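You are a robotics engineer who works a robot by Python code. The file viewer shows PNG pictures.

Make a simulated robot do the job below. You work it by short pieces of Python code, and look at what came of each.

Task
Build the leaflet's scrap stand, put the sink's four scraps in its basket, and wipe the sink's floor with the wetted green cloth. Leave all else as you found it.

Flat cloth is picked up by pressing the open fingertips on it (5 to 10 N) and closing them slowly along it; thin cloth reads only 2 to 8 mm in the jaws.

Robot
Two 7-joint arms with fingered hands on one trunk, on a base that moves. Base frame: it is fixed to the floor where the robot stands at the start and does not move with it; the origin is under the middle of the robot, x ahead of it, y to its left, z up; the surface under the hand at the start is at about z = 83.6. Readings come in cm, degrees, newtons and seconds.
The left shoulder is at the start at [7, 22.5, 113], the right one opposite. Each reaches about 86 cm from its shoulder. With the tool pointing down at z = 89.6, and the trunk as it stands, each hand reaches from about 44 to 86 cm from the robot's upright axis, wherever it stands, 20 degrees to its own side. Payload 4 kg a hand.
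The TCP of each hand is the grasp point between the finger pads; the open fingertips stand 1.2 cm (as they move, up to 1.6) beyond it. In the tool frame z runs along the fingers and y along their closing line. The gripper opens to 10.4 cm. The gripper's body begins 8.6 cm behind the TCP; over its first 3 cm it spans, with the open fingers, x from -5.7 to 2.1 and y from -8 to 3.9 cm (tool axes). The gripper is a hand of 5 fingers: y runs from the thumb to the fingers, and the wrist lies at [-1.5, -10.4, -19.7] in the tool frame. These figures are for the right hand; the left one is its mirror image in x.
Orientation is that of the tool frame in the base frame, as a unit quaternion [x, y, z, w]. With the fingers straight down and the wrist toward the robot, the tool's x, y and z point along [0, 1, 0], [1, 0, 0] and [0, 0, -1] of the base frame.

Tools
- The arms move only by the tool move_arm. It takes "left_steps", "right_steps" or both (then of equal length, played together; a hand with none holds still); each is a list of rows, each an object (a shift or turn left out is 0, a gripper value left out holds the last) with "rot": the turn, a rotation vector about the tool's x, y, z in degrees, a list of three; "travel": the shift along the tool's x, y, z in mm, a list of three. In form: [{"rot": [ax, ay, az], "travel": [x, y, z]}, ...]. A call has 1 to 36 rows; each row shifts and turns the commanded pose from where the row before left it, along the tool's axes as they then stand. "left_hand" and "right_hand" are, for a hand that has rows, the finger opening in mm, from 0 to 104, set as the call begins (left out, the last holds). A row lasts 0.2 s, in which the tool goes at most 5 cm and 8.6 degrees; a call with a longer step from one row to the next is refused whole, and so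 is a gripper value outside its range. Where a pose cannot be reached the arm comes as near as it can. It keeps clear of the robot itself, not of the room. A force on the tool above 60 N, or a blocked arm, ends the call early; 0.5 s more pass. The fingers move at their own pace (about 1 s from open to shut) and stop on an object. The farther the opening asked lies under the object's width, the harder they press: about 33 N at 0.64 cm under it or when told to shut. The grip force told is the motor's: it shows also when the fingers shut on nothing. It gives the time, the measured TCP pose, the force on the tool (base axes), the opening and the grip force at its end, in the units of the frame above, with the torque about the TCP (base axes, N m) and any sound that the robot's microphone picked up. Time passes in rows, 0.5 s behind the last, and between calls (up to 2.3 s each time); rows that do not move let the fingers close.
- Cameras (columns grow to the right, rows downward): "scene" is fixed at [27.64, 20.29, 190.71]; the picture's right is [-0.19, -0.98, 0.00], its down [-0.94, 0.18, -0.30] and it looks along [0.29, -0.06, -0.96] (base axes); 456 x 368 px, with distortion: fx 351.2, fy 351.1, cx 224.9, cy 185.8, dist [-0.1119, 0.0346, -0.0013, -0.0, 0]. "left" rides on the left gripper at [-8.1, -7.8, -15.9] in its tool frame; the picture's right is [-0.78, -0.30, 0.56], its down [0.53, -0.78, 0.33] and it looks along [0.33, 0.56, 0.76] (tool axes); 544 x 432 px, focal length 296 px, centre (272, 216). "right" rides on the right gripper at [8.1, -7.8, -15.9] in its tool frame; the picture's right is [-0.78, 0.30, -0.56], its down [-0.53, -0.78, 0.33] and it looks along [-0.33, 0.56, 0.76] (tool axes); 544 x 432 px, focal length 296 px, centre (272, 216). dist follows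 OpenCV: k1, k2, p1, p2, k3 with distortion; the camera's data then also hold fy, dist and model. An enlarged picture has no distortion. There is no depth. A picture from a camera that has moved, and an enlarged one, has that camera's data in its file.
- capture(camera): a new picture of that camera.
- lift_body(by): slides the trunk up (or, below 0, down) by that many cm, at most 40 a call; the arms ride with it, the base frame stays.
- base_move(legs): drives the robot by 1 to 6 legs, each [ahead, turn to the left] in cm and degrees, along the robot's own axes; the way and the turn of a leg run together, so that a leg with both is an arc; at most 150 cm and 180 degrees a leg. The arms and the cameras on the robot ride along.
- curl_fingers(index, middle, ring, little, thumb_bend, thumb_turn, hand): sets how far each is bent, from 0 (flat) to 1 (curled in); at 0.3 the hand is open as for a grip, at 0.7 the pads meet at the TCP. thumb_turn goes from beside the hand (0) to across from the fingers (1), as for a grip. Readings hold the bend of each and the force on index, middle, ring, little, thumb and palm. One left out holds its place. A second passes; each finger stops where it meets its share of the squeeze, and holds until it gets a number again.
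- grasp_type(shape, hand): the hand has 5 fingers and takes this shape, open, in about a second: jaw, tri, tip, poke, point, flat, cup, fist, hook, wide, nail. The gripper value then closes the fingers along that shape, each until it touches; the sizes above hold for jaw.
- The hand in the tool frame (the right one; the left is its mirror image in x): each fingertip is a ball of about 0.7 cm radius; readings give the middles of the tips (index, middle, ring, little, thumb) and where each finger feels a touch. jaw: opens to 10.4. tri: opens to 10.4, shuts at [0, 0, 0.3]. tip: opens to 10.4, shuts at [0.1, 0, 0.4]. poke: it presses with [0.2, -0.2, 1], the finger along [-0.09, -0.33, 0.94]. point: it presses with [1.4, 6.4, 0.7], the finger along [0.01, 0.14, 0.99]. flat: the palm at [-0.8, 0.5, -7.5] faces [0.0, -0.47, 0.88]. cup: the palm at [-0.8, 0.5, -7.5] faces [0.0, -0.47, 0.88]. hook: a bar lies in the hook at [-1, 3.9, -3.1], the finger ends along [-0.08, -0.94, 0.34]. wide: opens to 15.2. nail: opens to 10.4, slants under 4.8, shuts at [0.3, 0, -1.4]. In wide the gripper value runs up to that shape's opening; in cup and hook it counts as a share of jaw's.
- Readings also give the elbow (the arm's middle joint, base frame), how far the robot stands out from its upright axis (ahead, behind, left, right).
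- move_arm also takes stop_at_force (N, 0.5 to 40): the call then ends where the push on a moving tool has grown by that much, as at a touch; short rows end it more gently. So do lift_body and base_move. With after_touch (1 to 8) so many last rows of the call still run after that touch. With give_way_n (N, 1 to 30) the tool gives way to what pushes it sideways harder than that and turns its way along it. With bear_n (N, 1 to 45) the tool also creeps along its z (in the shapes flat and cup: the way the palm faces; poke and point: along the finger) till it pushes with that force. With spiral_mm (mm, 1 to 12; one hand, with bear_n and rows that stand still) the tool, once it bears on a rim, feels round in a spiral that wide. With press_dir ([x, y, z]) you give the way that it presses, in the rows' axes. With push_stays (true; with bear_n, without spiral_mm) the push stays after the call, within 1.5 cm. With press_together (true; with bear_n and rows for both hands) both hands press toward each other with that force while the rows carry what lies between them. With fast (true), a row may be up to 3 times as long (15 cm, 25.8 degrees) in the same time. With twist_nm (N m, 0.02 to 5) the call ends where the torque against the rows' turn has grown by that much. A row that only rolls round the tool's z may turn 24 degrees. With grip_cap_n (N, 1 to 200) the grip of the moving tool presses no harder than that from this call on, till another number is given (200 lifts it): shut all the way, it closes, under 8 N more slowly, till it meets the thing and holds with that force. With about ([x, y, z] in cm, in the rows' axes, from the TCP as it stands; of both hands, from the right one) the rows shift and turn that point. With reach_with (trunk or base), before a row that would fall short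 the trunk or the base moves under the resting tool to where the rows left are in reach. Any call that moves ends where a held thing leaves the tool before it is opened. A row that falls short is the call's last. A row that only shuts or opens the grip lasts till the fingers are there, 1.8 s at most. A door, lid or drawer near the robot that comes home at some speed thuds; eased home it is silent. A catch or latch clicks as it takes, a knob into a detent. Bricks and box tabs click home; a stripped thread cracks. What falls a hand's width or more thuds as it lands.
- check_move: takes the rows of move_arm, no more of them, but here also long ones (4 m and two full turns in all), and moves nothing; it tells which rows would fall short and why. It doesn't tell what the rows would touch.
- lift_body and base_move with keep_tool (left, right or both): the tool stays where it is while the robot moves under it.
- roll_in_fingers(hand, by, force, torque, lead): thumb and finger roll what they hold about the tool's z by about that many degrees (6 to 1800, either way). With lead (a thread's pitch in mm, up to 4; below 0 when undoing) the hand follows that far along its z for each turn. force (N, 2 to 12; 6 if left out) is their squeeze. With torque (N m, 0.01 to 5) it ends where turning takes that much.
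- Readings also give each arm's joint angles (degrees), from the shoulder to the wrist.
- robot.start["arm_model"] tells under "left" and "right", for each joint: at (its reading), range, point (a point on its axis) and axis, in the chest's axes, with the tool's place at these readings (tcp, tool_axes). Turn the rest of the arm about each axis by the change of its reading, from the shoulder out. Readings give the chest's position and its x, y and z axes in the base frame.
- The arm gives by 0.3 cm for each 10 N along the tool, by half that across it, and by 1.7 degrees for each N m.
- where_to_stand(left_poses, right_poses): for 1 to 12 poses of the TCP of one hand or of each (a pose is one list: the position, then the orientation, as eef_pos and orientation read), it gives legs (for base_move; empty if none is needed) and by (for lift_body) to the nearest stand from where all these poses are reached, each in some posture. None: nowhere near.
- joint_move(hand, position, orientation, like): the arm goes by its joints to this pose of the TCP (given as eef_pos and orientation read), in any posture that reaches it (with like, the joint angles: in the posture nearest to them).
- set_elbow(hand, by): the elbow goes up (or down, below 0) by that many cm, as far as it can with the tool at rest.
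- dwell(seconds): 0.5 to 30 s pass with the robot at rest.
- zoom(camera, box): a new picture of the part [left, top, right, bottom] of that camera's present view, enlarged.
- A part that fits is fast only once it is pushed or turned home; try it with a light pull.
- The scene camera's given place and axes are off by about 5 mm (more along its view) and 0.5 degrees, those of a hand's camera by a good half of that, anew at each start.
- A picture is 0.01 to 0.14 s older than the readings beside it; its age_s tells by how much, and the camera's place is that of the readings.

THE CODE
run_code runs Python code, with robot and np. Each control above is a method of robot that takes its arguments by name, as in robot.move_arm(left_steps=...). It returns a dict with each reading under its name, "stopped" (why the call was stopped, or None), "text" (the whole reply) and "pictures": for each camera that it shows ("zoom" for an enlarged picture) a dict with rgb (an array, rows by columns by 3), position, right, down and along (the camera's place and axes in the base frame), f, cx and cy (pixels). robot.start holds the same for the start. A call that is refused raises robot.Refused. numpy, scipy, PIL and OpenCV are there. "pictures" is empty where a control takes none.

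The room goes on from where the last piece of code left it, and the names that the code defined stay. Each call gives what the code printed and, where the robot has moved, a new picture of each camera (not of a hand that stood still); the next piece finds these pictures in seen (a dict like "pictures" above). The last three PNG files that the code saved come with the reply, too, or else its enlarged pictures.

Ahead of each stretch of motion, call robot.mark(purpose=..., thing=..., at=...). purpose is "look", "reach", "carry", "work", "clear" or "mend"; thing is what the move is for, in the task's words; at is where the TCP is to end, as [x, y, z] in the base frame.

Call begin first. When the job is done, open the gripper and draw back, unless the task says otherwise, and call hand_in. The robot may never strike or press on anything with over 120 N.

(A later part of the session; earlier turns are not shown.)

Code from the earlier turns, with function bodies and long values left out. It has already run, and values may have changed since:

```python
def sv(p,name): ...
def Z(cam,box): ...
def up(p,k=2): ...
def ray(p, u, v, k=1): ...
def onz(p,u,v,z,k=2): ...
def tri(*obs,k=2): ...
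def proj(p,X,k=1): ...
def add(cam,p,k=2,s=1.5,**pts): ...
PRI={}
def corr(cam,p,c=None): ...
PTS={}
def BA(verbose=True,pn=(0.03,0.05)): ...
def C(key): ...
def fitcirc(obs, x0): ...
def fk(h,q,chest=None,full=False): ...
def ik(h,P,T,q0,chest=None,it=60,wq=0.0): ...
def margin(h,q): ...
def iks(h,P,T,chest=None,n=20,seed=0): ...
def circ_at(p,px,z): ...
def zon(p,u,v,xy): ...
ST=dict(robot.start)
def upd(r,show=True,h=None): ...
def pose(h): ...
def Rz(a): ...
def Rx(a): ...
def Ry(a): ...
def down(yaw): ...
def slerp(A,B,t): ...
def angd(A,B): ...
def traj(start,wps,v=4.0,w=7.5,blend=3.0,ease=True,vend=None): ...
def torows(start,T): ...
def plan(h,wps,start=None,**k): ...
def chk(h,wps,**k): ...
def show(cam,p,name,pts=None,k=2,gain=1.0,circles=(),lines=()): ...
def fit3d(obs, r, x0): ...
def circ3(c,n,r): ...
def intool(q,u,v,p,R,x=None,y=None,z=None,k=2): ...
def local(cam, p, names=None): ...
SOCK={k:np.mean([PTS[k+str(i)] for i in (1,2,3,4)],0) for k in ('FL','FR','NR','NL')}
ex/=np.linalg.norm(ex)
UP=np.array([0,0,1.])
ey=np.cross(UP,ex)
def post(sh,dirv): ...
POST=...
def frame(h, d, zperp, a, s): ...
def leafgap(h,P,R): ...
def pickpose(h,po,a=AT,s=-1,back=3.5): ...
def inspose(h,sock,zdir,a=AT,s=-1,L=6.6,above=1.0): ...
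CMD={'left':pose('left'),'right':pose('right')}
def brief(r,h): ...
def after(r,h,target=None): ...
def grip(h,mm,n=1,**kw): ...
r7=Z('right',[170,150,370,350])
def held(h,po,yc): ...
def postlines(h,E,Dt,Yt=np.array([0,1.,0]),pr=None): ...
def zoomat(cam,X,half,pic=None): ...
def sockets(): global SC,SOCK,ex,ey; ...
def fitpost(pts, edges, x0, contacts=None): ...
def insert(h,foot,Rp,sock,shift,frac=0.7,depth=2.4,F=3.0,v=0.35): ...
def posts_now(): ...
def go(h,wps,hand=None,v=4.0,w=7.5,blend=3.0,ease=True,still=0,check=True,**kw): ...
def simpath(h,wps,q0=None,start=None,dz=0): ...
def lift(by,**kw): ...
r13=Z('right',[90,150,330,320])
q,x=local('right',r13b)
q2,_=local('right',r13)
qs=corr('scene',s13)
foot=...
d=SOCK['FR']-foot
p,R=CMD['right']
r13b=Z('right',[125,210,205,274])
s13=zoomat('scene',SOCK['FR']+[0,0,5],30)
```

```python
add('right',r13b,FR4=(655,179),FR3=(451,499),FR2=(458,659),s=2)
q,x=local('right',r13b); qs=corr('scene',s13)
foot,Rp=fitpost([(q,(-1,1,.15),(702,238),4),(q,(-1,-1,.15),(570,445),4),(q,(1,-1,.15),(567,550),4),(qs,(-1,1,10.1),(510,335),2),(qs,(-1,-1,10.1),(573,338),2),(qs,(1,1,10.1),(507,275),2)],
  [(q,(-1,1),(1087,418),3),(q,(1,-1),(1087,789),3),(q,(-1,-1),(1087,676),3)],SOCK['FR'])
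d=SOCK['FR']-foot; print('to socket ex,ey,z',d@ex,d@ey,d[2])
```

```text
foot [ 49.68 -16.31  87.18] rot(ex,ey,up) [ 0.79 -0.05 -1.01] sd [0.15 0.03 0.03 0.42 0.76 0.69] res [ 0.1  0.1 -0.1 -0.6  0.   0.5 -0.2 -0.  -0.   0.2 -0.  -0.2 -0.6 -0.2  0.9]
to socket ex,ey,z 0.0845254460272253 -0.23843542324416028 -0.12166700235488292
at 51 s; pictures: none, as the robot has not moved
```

```python
from scipy.ndimage import map_coordinates,gaussian_filter
def edgepts(q,uvA,uvB,n=8,half=7,k=2):
    im=gaussian_filter(up(q,k).astype(float),(1,1,0)); A=np.array(uvA,float);B_=np.array(uvB,float); t=(B_-A)/np.linalg.norm(B_-A); nr=np.array([-t[1],t[0]]); out=[]
    seg=np.linalg.norm(B_-A)/n
    for i in range(n):
        c=A+t*seg*(i+.5); s=np.arange(-half,half+.01,0.25); al=np.linspace(-seg/2,seg/2,9)
        G=c[None,None]+s[:,None,None]*nr+al[None,:,None]*t
        prof=np.stack([map_coordinates(im[...,ch],[G[...,1],G[...,0]],order=1,mode='nearest').mean(1) for ch in range(3)],1)
        g=np.linalg.norm(np.gradient(prof,axis=0),axis=1); j=np.argmax(g); w=np.where(np.abs(s-s[j])<2.5,np.maximum(g-0.5*g[j],0),0)
        out.append(c+nr*(w@s/w.sum()))
    return np.array(out)
e1=edgepts(q,(740,256),(1080,415)); e2=edgepts(q,(670,600),(1080,786)); e3=edgepts(qs,(503,279),(452,329),n=5,half=4)
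r13c=Z('right',[190,225,270,289]); qc,_=local('right',r13c); show('right',r13c,'a.png',gain=2.4)
eF=edgepts(qs,(2,425),(57,360),n=3,half=5)
print(e1,e2,e3)
foot,Rp=fitpost([(q,(-1,1,.15),(702,238),4),(q,(-1,-1,.15),(570,445),4),(q,(1,-1,.15),(567,550),4),(qs,(-1,1,10.1),(510,335),1.5),(qs,(-1,-1,10.1),(573,338),1.5),(qs,(1,1,10.1),(507,275),1.5)],
  [(q,(-1,1),u,1.5) for u in e1]+[(q,(1,-1),u,1.5) for u in e2]+[(qs,(1,1),u,0.7) for u in e3],SOCK['FR'])
d=SOCK['FR']-foot; print('to socket ex,ey,z',d@ex,d@ey,d[2])
# post width from the lying post
q7=corr('right',r7); a=edgepts(q7,(190,444),(600,612)); print([round(float((onz(q7,u,v,85.22)-POST['C']['sh'])@np.cross(UP,POST['C']['d'])),3) for u,v in a])
a=edgepts(q7,(150,507),(420,620),half=5); print([round(float((onz(q7,u,v,85.22)-POST['C']['sh'])@np.cross(UP,POST['C']['d'])),3) for u,v in a])
```

```text
[[ 761.57  265.24]
 [ 804.09  285.09]
 [ 846.59  304.96]
 [ 889.11  324.79]
 [ 931.63  344.63]
 [ 974.18  364.4 ]
 [1016.66  384.32]
 [1059.23  404.04]] [[ 695.89  611.04]
 [ 747.02  634.56]
 [ 798.18  657.99]
 [ 849.31  681.52]
 [ 900.46  704.99]
 [ 951.6   728.47]
 [1002.71  752.04]
 [1053.88  775.47]] [[497.32 283.41]
 [486.93 293.22]
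 [476.61 303.09]
 [466.36 313.05]
 [456.2  323.08]]
foot [ 49.67 -16.31  87.18] rot(ex,ey,up) [ 0.79  0.09 -1.19] sd [0.04 0.01 0.01 0.16 0.26 0.39] res [ 0.1  0.1 -0.2 -0.6 -0.3  0.5 -0.1 -0.5  0.1 -0.2  0.2 -0.7  0.4  0.3  0.2  0.1  0.  -0.1 -0.2 -0.2  0.2  0.1  0.1 -0.1 -0.2 -0.3 -0.4 -0.5  0.1
  0.3  0.3  0.1 -0.2]
to socket ex,ey,z 0.09499146258260761 -0.23212158481689069 -0.12134160622230183
[0.635, 0.637, 0.64, 0.641, 0.642, 0.642, 0.643, 0.641]
[-0.574, -0.575, -0.574, -0.573, -0.573, -0.572, -0.572, -0.571]
at 51 s; pictures: a.png
```

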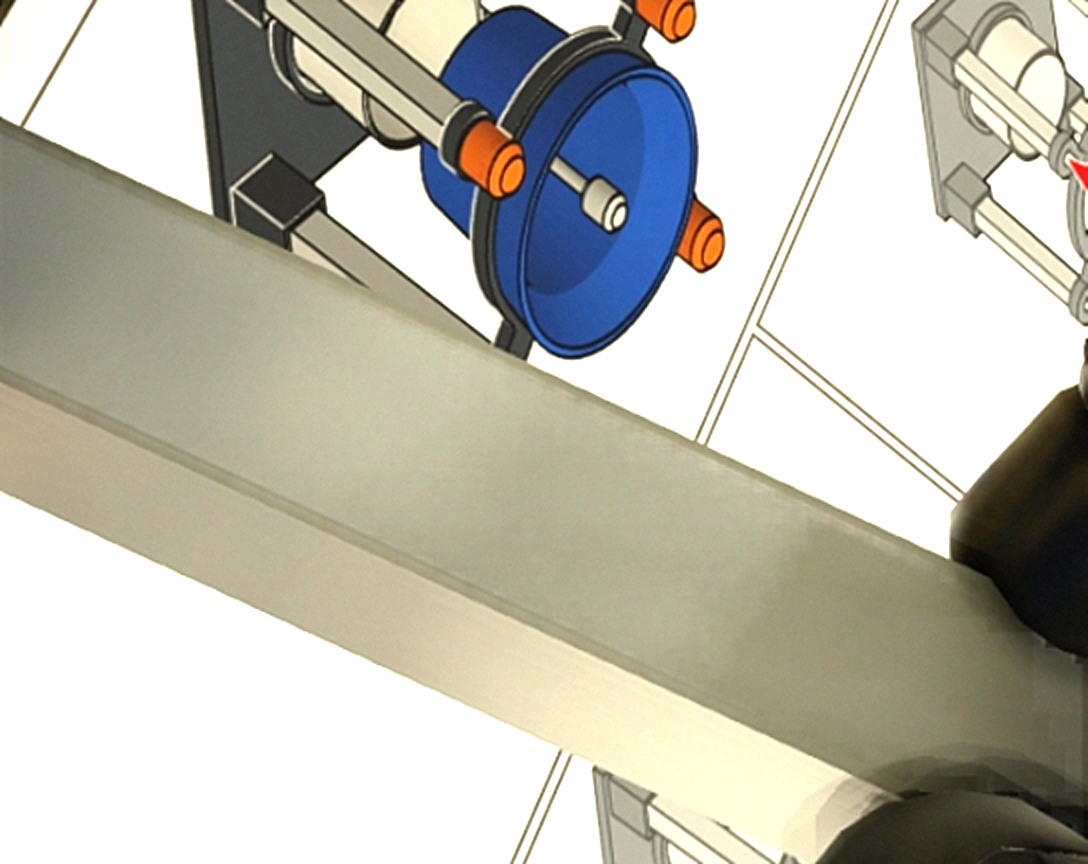

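```python
def rel(h,moves,**kw):
    # world-frame shifts, one row each
    p,R=CMD[h]; rows=[{'travel':[float(x) for x in R.T@np.array(m,float)*10]} for m in moves]
    r=robot.move_arm(**{h+'_steps':rows},**kw); after(r,h,(p+np.sum(np.array(moves,float),0),R)); brief(r,h); return r
robot.mark(purpose='work',thing='post',at=list(CMD['right'][0]-[0,0,2.2]))
z0=pose('right')[0][2]
r=rel('right',[0.12*ex-0.22*ey,[0,0,0],[0,0,-.1],[0,0,-.15],[0,0,-.2],[0,0,-.3]]+[[0,0,-.4]]*5,stop_at_force=3); print('went',z0-pose('right')[0][2])
r13b=Z('right',[125,200,255,304]); show('right',r13b,'a.png',gain=2.4)
```

```text
t=54.0 right pos=[49.08, -16.22, 91.9] F=[0.7, -0.1, 1.7] T=[0.02, -0.03, 0.01] w=0.79 gf=11.9 ff=[10.7, 0.0, 0.0, 0.1, 10.5, 0.0] q=[29.1, 60.8, -68.2, 132.8, -26.9, -42.9, 2.6] elbow=[16.24, -50.23, 103.89] chest=[-0.03, -0.01, 118.94]
  tips [[0.35, 1.01, 0.39], [-0.78, -0.17, -5.91], [-2.5, -0.38, -6.64], [-3.64, -0.45, -6.91], [0.12, -1.15, 0.32]] touch [[0.36, 0.58, 0.38], None, None, None, [0.12, -0.56, 0.25]]
  >> stopped in row 11 (right hand): the force on the tool changed by as much as was asked; the commanded pose now lies on the row's line, as far along as the tool got
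went 2.269999999999996
at 54 s; pictures: scene, right, a.png
```

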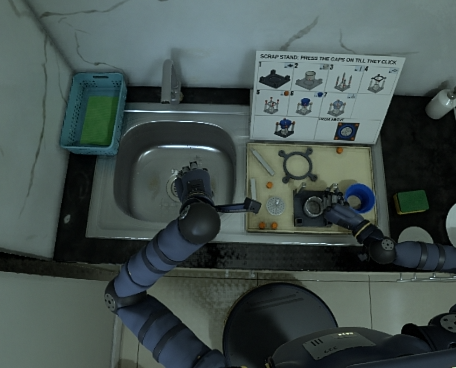

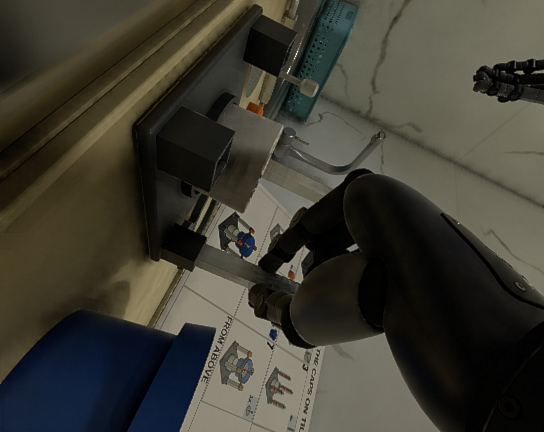

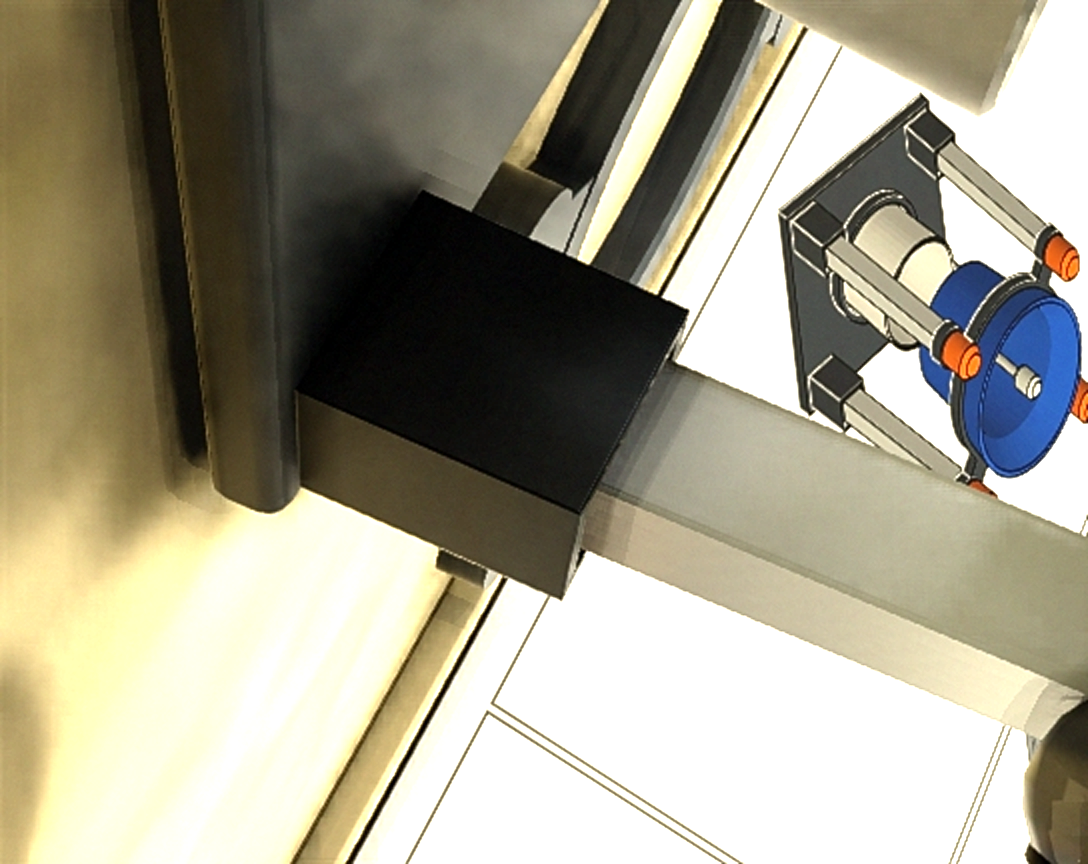

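```python
def resample(start,T,n):
    W=[start]+T; out=[]
    for x in np.linspace(0,len(T),n+1)[1:]:
        j=min(int(np.floor(x-1e-9)),len(T)-1); t=x-j; out.append((W[j][0]+(W[j+1][0]-W[j][0])*t,slerp(W[j][1],W[j+1][1],t)))
    return out
def go2(wl,wr,lh=None,rh=None,v=4.0,w=7.5,blend=3.0,ldelay=0,rdelay=0,dry=False,**kw):
    Tl=[CMD['left']]*ldelay+traj(CMD['left'],wl,v=v,w=w,blend=blend);Tr=[CMD['right']]*rdelay+traj(CMD['right'],wr,v=v,w=w,blend=blend);n=max(len(Tl),len(Tr))
    a={'left_steps':torows(CMD['left'],resample(CMD['left'],Tl,n)),'right_steps':torows(CMD['right'],resample(CMD['right'],Tr,n))}
    c=robot.check_move(**a)
    if dry: print(n,c['text']); return
    if 'every row is in reach' not in c['text']: raise RuntimeError(c['text'])
    if lh is not None: a['left_hand']=lh
    if rh is not None: a['right_hand']=rh
    r=robot.move_arm(**a,**kw)
    for h,wp in(('left',wl),('right',wr)):
        after(r,h,(np.array(wp[-1][0],float),wp[-1][1])); brief(r,h); p,R=pose(h); print('  err',p-np.array(wp[-1][0]),round(angd(R,wp[-1][1]),2))
    return r
robot.mark(purpose='clear',thing='post',at=list(CMD['right'][0]-3*ex))
r=grip('right',30)
p0,R0=CMD['right']; Rr=down(83.3)
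wr=[(p0-2.8*ex+[0,0,.6],R0),(p0+[-2,-8,6.5],slerp(R0,Rr,0.4)),((53.5,-28,99.5),Rr)]
pl,Rl=CMD['left']; PA,RA=pickpose('left',POST['A'],a=16); PA=PA+[0,0,.1]
wl=[(PA+[-4,3,9],slerp(Rl,RA,.85)),(PA+[-0.3,0,2.5],RA)]
simpath('right',wr); print(leafgap('left',PA,RA))
go2(wl,wr,dry=True); chk('left',wl+[(PA,RA)]);
```

```text
t=55.5 right pos=[49.07, -16.35, 91.94] F=[0.27, -0.02, 0.87] T=[-0.03, 0.0, 0.0] w=2.94 gf=0.0 ff=[0.1, 0.0, 0.0, 0.0, 0.0, 0.0] q=[29.1, 60.8, -68.3, 132.7, -26.8, -42.9, 2.5] elbow=[16.24, -50.23, 103.89] chest=[0.01, -0.02, 118.94]
min [ 28.  59. -69.  86. -27. -79. -59.] max [ 74.  82. -66. 141. 113. -35.   2.] end [ 74.  59. -67.  86. 113. -79. -59.] maxerr 0.01
{'wrist': 12.8, 'cam': 19.2, 'palm7': 3.5, 'palm5': 1.8, 'palm12': 7.5}
12 every row is in reach
left fingertips at the last pose, as now bent (base frame): [[67.1, -4.3, 87.9], [68.6, -3.7, 87.3], [70.2, -3.0, 87.3], [71.8, -1.9, 88.7], [62.5, 6.5, 87.8]]
right fingertips at the last pose, as now bent (base frame): [[53.7, -25.9, 99.1], [54.3, -28.6, 104.4], [55.8, -29.0, 105.1], [57.0, -29.3, 105.8], [53.2, -30.4, 99.2]]
every row is in reach
left fingertips at the last pose, as now bent (base frame): [[67.4, -4.2, 85.2], [68.9, -3.6, 84.7], [70.5, -2.9, 84.6], [72.2, -1.8, 86.0], [62.9, 6.6, 85.2]]
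at 56 s; pictures: scene, right
```

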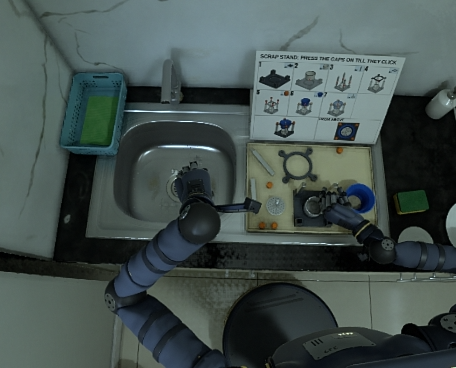

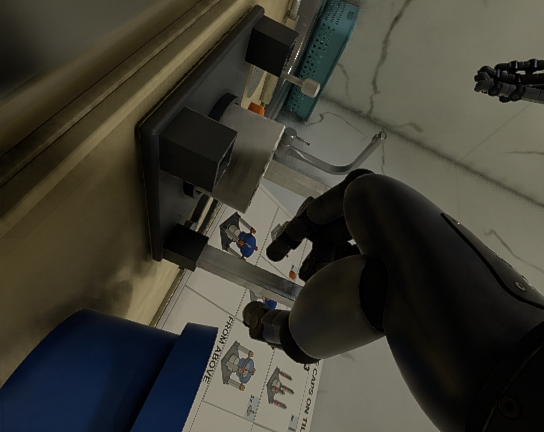

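```python
wr=[(p0-2.8*ex+[0,0,.6],R0),(p0-2.4*ex-8*ey+[0,0,6.0],slerp(R0,Rr,0.33)),((53.5,-28,99.5),Rr)]
simpath('right',wr)
robot.mark(purpose='reach',thing='post',at=list(PA))
r=upd(robot.grasp_type(shape='tip',hand='left'),False)
r=go2(wl,wr,lh=30,blend=2)
l2a=Z('left',[194,150,394,350]); show('left',l2a,'a.png',PTS,gain=1.6,lines=[[POST['A']['sh']+[0,0,.6],POST['A']['sh']+[0,0,.6]-10*POST['A']['d']]])
l2b=Z('left',[290,40,544,242]); show('left',l2b,'b.png',PTS,gain=1.6)
```

```text
min [ 28.  58. -69.  86. -27. -80. -58.] max [ 73.  84. -63. 143. 111. -34.   2.] end [ 73.  58. -64.  86. 111. -80. -58.] maxerr 0.01
t=59.3 left pos=[65.09, 1.29, 88.34] F=[0.2, -0.4, 0.6] T=[0.01, 0.01, 0.04] w=3.11 gf=0.0 ff=[0.0, 0.0, 0.0, 0.0, 0.1, 0.0] q=[64.7, 5.7, -45.2, 40.2, 78.1, -75.2, -39.9] elbow=[37.45, 24.19, 106.35] chest=[0.04, 0.01, 118.96]
  err [ 0.   -0.03  0.55] 0.23
t=59.3 right pos=[53.41, -28.1, 99.4] F=[0.0, 0.2, -0.1] T=[0.02, -0.03, 0.0] w=2.95 gf=0.2 ff=[0.0, 0.1, 0.0, 0.0, 0.0, 0.0] q=[71.0, 58.5, -62.4, 86.9, 110.3, -80.3, -57.8] elbow=[25.2, -49.78, 113.73] chest=[0.04, 0.01, 118.96]
  err [-0.09 -0.1  -0.1 ] 0.39
at 59 s; pictures: scene, right, left, a.png, b.png
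```

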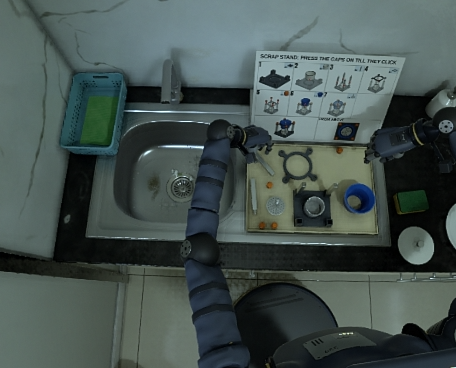

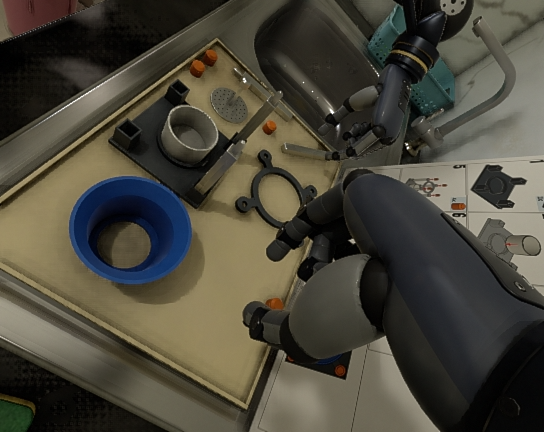

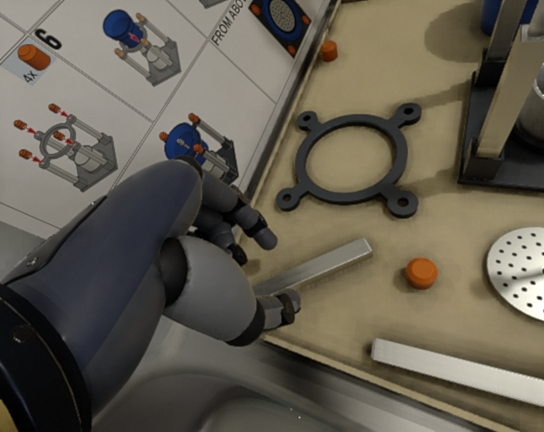

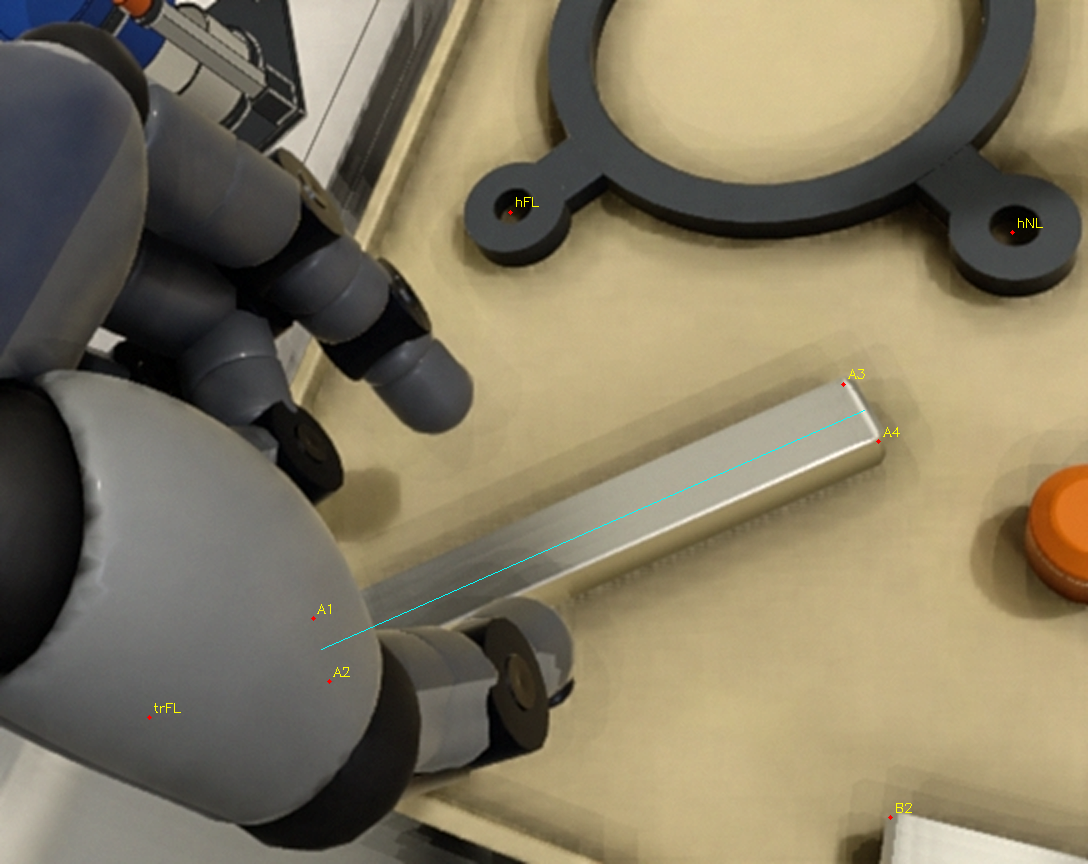

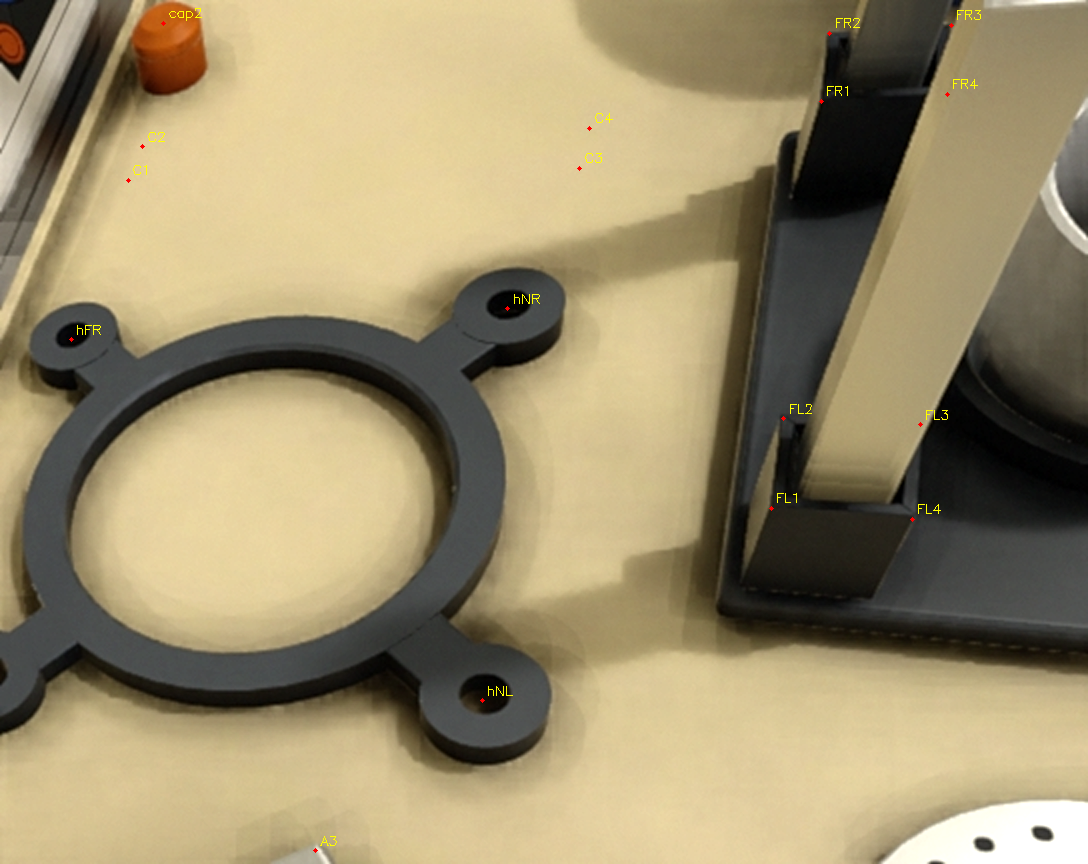

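```python
add('left',l2a,hFL=(514,205),hNL=(1015,225),A3=(846,378),A4=(878,440),B2=(896,813))
add('left',l2b,hFR=(73,334),hNR=(509,304),hNL=(485,693),FL1=(775,505),FL4=(915,515),FR2=(830,32),cap2=(168,18))
p,R=pose('left'); tips=p+np.array(ST['left_fingertips'])@R.T; print(proj(corr('left',l2a),tips[[0,4]],2))
for n,i,uv in [('ti2',0,(432,393)),('tt2',4,(520,648))]:
    add('left',l2a,s=7,**{n:uv}); PRI[n]=(tips[i],0.04); PTS[n]=tips[i]
sd=BA(pn=(0.08,0.15)); sockets(); POST.update(posts_now()); print(POST['A'],POST['B'],SOCK)
sSink=Z('scene',[108,112,243,228]); sScrap=Z('scene',[152,155,212,205]); show('scene',sSink,'a.png',gain=1.8); show('scene',sScrap,'b.png',gain=1.8)
r14=Z('right',[90,50,310,225]); show('right',r14,'c.png',PTS,gain=1.8)
```

```text
[[430.17 396.21]
 [520.18 662.86]]
scene [-0.1   0.47 -0.17 -0.25  0.05  0.18] sd [0.25 0.29 0.26 0.15 0.13 0.1 ]
left [-0.07  0.17  0.08 -0.09  0.16 -0.14] sd [0.1  0.09 0.1  0.14 0.16 0.14]
right [-0.08 -0.39  0.22  0.31 -0.16  0.09] sd [0.05 0.05 0.07 0.1  0.08 0.09]
rms 1.654989479804986 worst [('left', 'tt2', array([2.9, 7.6])), ('right', 'ti1', array([-1.8, -6.5])), ('right', 'FL4', array([-1.4,  5.3])), ('right', 'A3', array([-3.2, -3.1])), ('right', 'NR3', array([0.1, 4.3]))]
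{'sh': array([68.41,  2.81, 84.65]), 'd': array([0.9 , 0.44, 0.  ])} {'sh': array([49.47,  6.69, 84.66]), 'd': array([-0.99,  0.15,  0.  ])} {'FL': array([51.8 , -7.56, 87.1 ]), 'FR': array([ 49.7 , -16.55,  87.09]), 'NR': array([ 40.73, -14.45,  87.1 ]), 'NL': array([42.82, -5.46, 87.09])}
at 59 s; pictures: a.png, b.png, c.png
```

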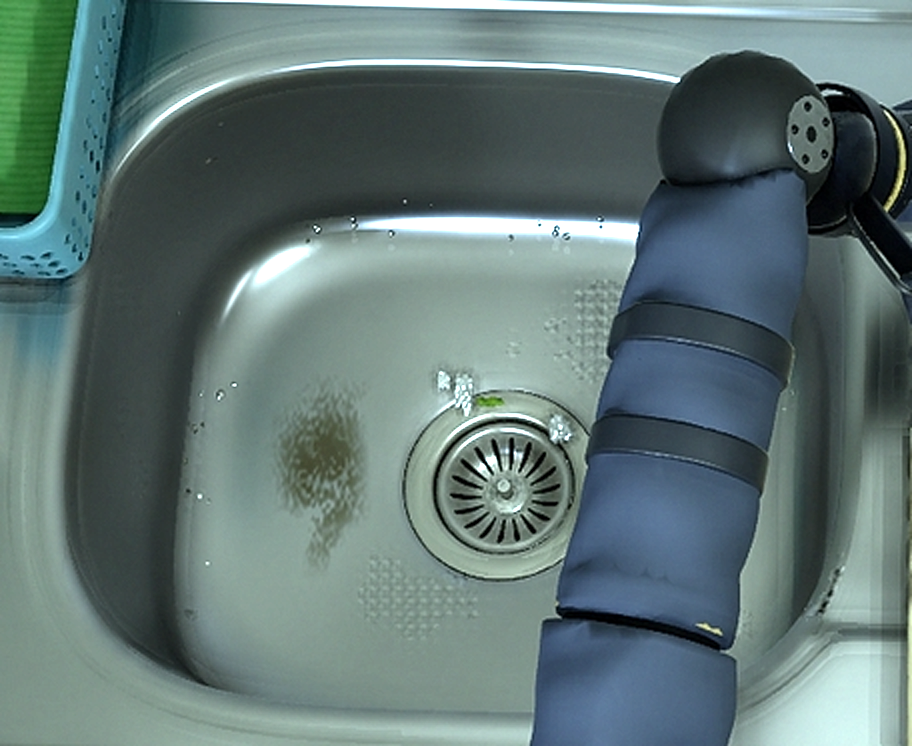

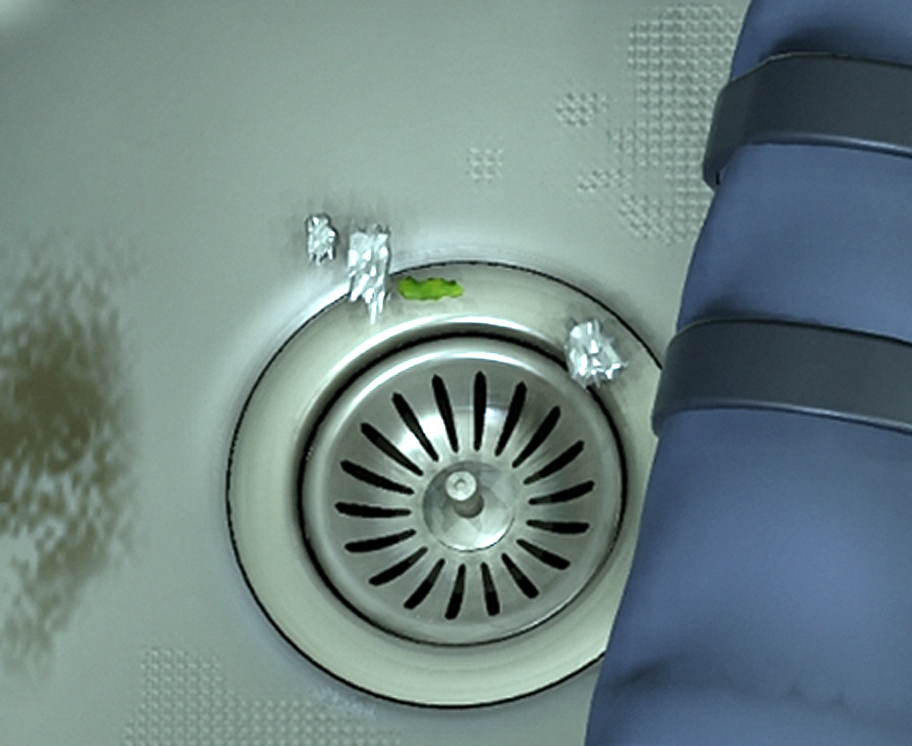

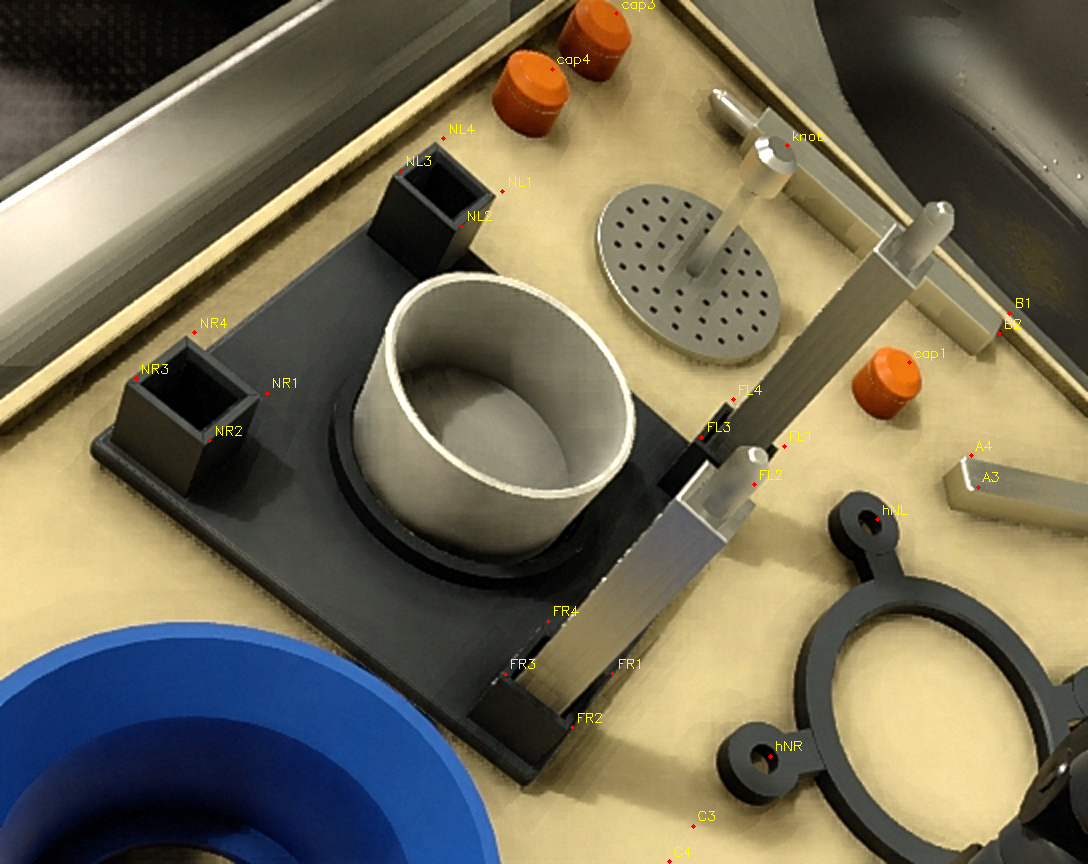

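```python
add('right',r14,NR4=(187,337),NR3=(128,382),NR2=(203,445),NR1=(261,398),NL4=(436,143),NL3=(393,176),NL2=(455,231),NL1=(496,195),FR2=(566,731),hNR=(764,758),hNL=(871,521),knob=(775,151),cap4=(541,72),cap3=(605,15),cap1=(898,365))
sd=BA(pn=(0.08,0.15)); sockets(); POST.update(posts_now())
PA,RA=pickpose('left',POST['A'],a=16)
r=go('left',[(PA+[0,0,0.08],RA)],v=1.0,stop_at_force=3)
r=grip('left',0,grip_cap_n=20)
assert r['left_finger forces'][0]>4
yc=(r['left_touch'][0][1]+r['left_touch'][4][1])/2
E,Dt=held('left',POST['A'],yc); print(E,Dt)
p,R=CMD['left']; Ri=frame('left',UP,ex,16,-1)
Pi=SOCK['NR']+[0,0,0.8]-Ri@E
w2=[(p+[-1,0.3,5],R),((53,3,99.5),slerp(R,Ri,0.5)),((41.5,-3,98),slerp(R,Ri,0.95)),(Pi+[0,0,1.8],Ri),(Pi,Ri)]
chk('left',w2+[(Pi-[0,0,3],Ri),(Pi-[0,0,2.4]-2.8*ex,Ri)]); simpath('left',w2)
robot.mark(purpose='carry',thing='post',at=list(Pi-[0,0,2.9]))
r=go('left',w2,v=3.5,w=7)
l3=zoomat('left',SOCK['NR']+[0,0,1.5],60); show('left',l3,'a.png',PTS,gain=2.0,lines=postlines('left',E,Dt))
r15=zoomat('right',SOCK['NR']+[0,0,1.5],50); show('right',r15,'b.png',PTS,gain=1.8,lines=postlines('left',E,Dt))
```

```text
scene [-0.1   0.56 -0.11 -0.21  0.06  0.13] sd [0.24 0.29 0.26 0.15 0.13 0.1 ]
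left [-0.05  0.17  0.08 -0.1   0.14 -0.16] sd [0.1  0.09 0.1  0.14 0.15 0.14]
right [-0.09 -0.38  0.23  0.36 -0.1   0.09] sd [0.05 0.05 0.07 0.09 0.08 0.09]
rms 1.634131606586119 worst [('left', 'tt2', array([2.3, 7.6])), ('right', 'ti1', array([-1.3, -5.8])), ('right', 'FL4', array([-1.6,  5.1])), ('right', 'A3', array([-3.4, -3.1])), ('right', 'NR3', array([-0.3,  4.5]))]
t=60.9 left pos=[65.35, 1.21, 85.3] F=[0.5, 0.5, 0.6] T=[0.06, 0.0, 0.03] w=3.11 gf=0.1 ff=[0.1, 0.1, 0.0, 0.0, 0.8, 0.1] q=[64.2, 3.3, -44.8, 33.7, 77.9, -72.7, -44.8] elbow=[37.66, 22.96, 106.09] chest=[0.04, -0.02, 118.96]
  tips [[0.0, 2.17, 0.39], [0.96, -0.33, -4.78], [2.52, -0.72, -5.48], [3.61, -0.73, -6.19], [-0.04, -2.4, 0.25]] touch [None, None, None, None, [0.66, -2.51, 1.1]]
  err [-0.   -0.11 -0.  ] 0.28 rows 5
t=62.8 left pos=[65.37, 1.29, 85.44] F=[-0.3, 0.09, 0.8] T=[-0.01, 0.0, -0.02] w=1.01 gf=8.9 ff=[8.1, 0.0, 0.1, 0.0, 8.2, 0.1] q=[64.2, 3.4, -44.9, 33.8, 77.9, -72.7, -44.7] elbow=[37.1, 22.9, 105.84] chest=[0.05, -0.02, 118.95]
  tips [[-0.03, 1.08, 0.42], [0.86, -0.33, -5.12], [2.47, -0.77, -5.99], [3.67, -0.72, -6.61], [0.05, -1.11, 0.15]] touch [[-0.08, 0.63, 0.32], None, None, None, [-0.01, -0.59, 0.24]]
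[-6.24  0.02  2.57] [ 0.96  0.   -0.27]
every row is in reach
left fingertips at the last pose, as now bent (base frame): [[37.5, -14.9, 92.0], [32.8, -12.3, 94.5], [32.6, -11.9, 96.3], [32.3, -11.8, 97.5], [37.8, -12.7, 92.2]]
min [ 24.   5. -72.  38. -14. -76. -42.] max [ 64.  34. -45. 139.  78. -51. -27.] end [ 24.  14. -72. 125. -14. -51. -40.] maxerr 0.0
t=67.2 left pos=[40.09, -14.4, 94.53] F=[0.2, -0.7, -0.3] T=[0.02, 0.01, 0.03] w=1.15 gf=9.0 ff=[7.8, 0.1, 0.0, 0.0, 7.8, 0.0] q=[24.7, 13.8, -73.1, 124.3, -14.7, -50.8, -39.1] elbow=[21.12, 28.78, 89.92] chest=[0.02, 0.02, 119.01]
  tips [[-0.04, 1.14, 0.23], [0.76, -0.15, -5.9], [2.52, -0.44, -6.58], [3.68, -0.59, -6.99], [-0.17, -1.13, 0.2]] touch [[-0.09, 0.61, 0.32], None, None, None, [-0.15, -0.6, 0.33]]
  err [ 0.07 -0.14 -0.08] 0.37 rows 20
at 67 s; pictures: scene, left, a.png, b.png
```

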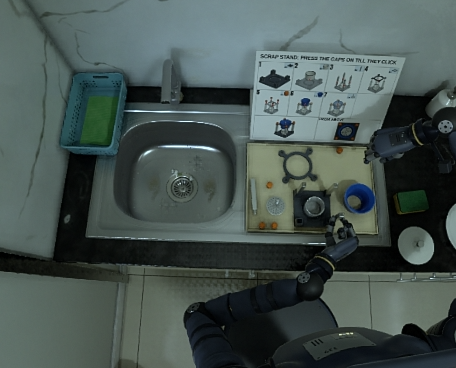

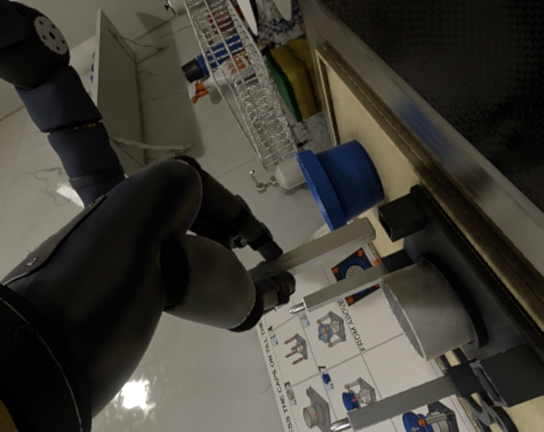

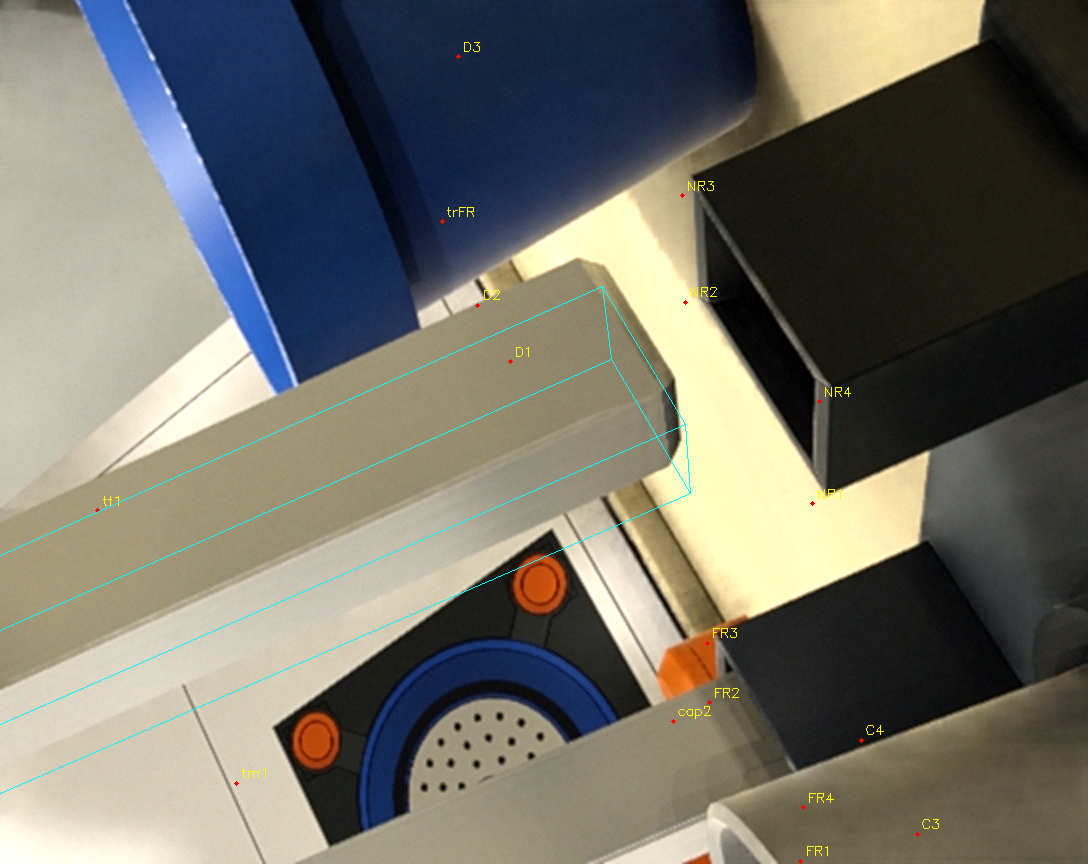

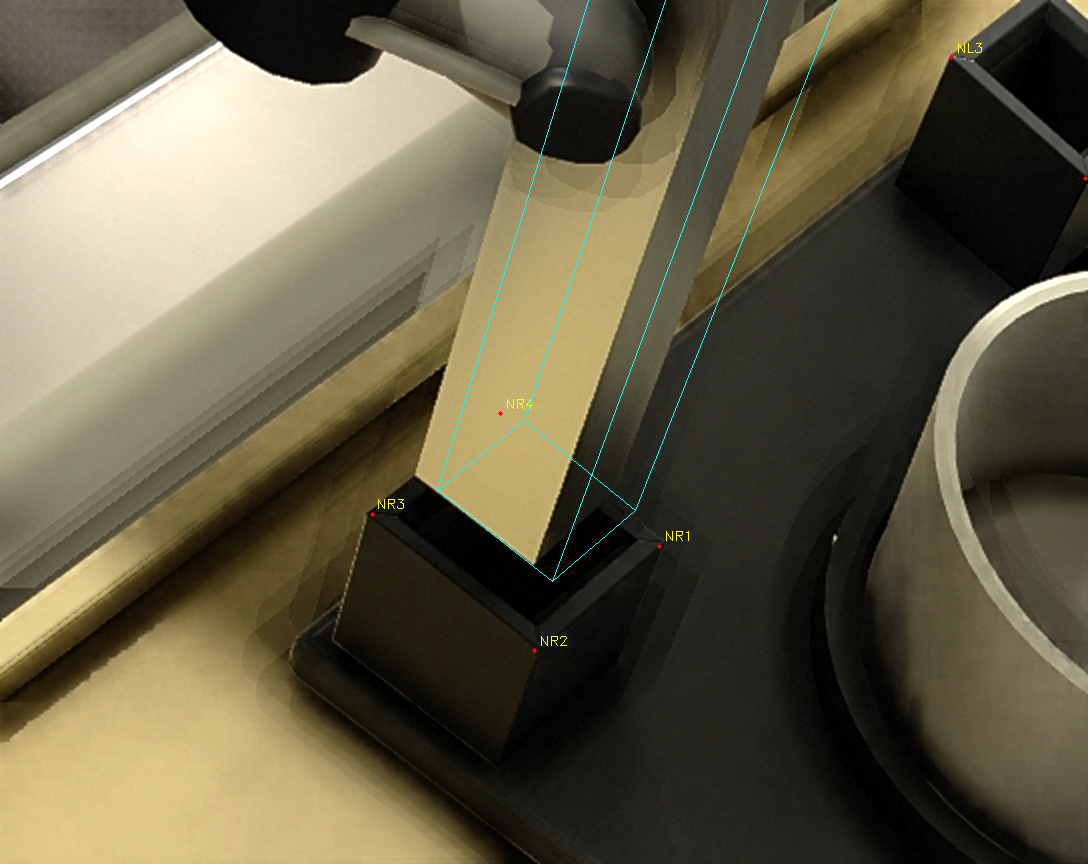

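```python
add('left',l3,NR3=(692,176),NR4=(829,383),NR1=(826,490),NR2=(696,288),FR3=(721,626),s=2.5)
add('right',r15,NR3=(371,513),NR2=(533,648),NR1=(659,543),NL3=(950,57),s=2.5)
ql,x=local('left',l3); qr,x2=local('right',r15); print(x,x2)
E_=[(ql,(-1,-1),u,2) for u in edgepts(ql,(560,266),(20,513),n=6)]+[(ql,(1,1),u,2) for u in edgepts(ql,(640,478),(200,673),n=5)]+[(qr,(-1,-1),u,2) for u in edgepts(qr,(420,462),(500,180),n=4)]+[(qr,(1,-1),u,2) for u in edgepts(qr,(540,545),(660,200),n=4)]+[(qr,(1,1),u,2) for u in edgepts(qr,(690,295),(775,65),n=3,half=10)]
foot,Rp=fitpost([(ql,(-1,-1,.15),(579,258),4),(ql,(1,1,.15),(668,465),4),(qr,(-1,-1,.15),(416,476),4),(qr,(1,-1,.15),(533,565),4)],E_,SOCK['NR']+[0,0,.8])
d=SOCK['NR']-foot; print('to socket ex,ey,z',d@ex,d@ey,d[2])
sSink=Z('scene',[108,112,243,228]); show('scene',sSink,'a.png',gain=1.8)
```

```text
[-0.01  0.06  0.01 -0.14 -0.19  0.13] [ 0.    0.01 -0.01 -0.01  0.01  0.01]
foot [ 40.65 -14.64  87.86] rot(ex,ey,up) [-0.45 -0.4   1.7 ] sd [0.01 0.01 0.02 0.28 0.24 0.47] res [-0.2 -0.5  0.5  0.  -0.1 -0.7  0.2 -0.5  0.1  0.5 -0.4  0.1  0.1 -0.1  0.1  0.1  0.2 -0.   0.1  0.5  0.5  0.3  0.3 -0.1 -0.2 -0.2 -0.2 -0.  -0.
 -0. ]
to socket ex,ey,z 0.045729456978066386 0.20460988435771335 -0.7584021752741279
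at 67 s; pictures: a.png
```

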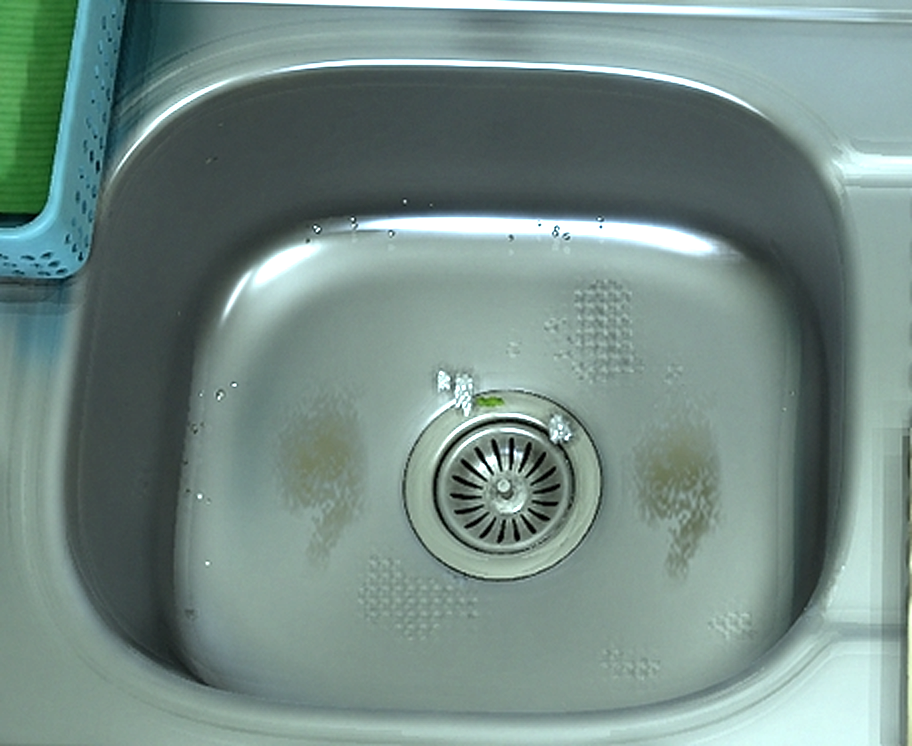

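```python
def insert2(h,foot,Rp,sock,yawfix=True):
    p,R=CMD[h]; d=SOCK[sock]-foot; dz=-d[2]; d[2]=0
    yaw=np.degrees(np.arctan2(Rp[:,0]@ey,Rp[:,0]@ex)); dR=Rz(-0.8*yaw) if yawfix else np.eye(3)
    p2=foot+dR@(p-foot)+d; R2=dR@R
    zs=[max(dz-0.4,0)*.5,max(dz-0.4,0)]+list(dz+np.array([-.15,.05,.25,.55,.95,1.35,1.75,2.1,2.4,2.6]))
    T=[(p2-[0,0,z],R2) for z in zs]
    z0=pose(h)[0][2]; r=robot.move_arm(**{h+'_steps':torows(CMD[h],T)},stop_at_force=3); after(r,h,T[-1]); brief(r,h); print('depth',z0-pose(h)[0][2]-dz); return r
robot.mark(purpose='work',thing='post',at=list(CMD['left'][0]-[0,0,2.9]))
r=insert2('left',foot,Rp,'NR')
r15=zoomat('right',SOCK['NR']+[0,0,1.5],50); show('right',r15,'b.png',PTS,gain=1.8)
```

```text
t=70.3 left pos=[40.19, -14.22, 91.7] F=[-1.0, -0.4, 1.3] T=[0.0, -0.02, 0.0] w=1.1 gf=12.2 ff=[10.7, 0.0, 0.1, 0.0, 10.3, 0.0] q=[22.5, 16.2, -73.1, 121.1, -16.5, -43.7, -37.7] elbow=[19.85, 29.9, 89.57] chest=[-0.0, -0.02, 119.0]
  tips [[-0.22, 1.11, 0.26], [0.76, -0.15, -5.9], [2.52, -0.44, -6.58], [3.68, -0.59, -6.99], [-0.17, -1.13, 0.2]] touch [[-0.23, 0.58, 0.32], None, None, None, [-0.09, -0.65, 0.15]]
  >> stopped in row 12 (left hand): the force on the tool changed by as much as was asked; the commanded pose now lies on the row's line, as far along as the tool got
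depth 2.0715978247258704
at 70 s; pictures: scene, left, b.png
```

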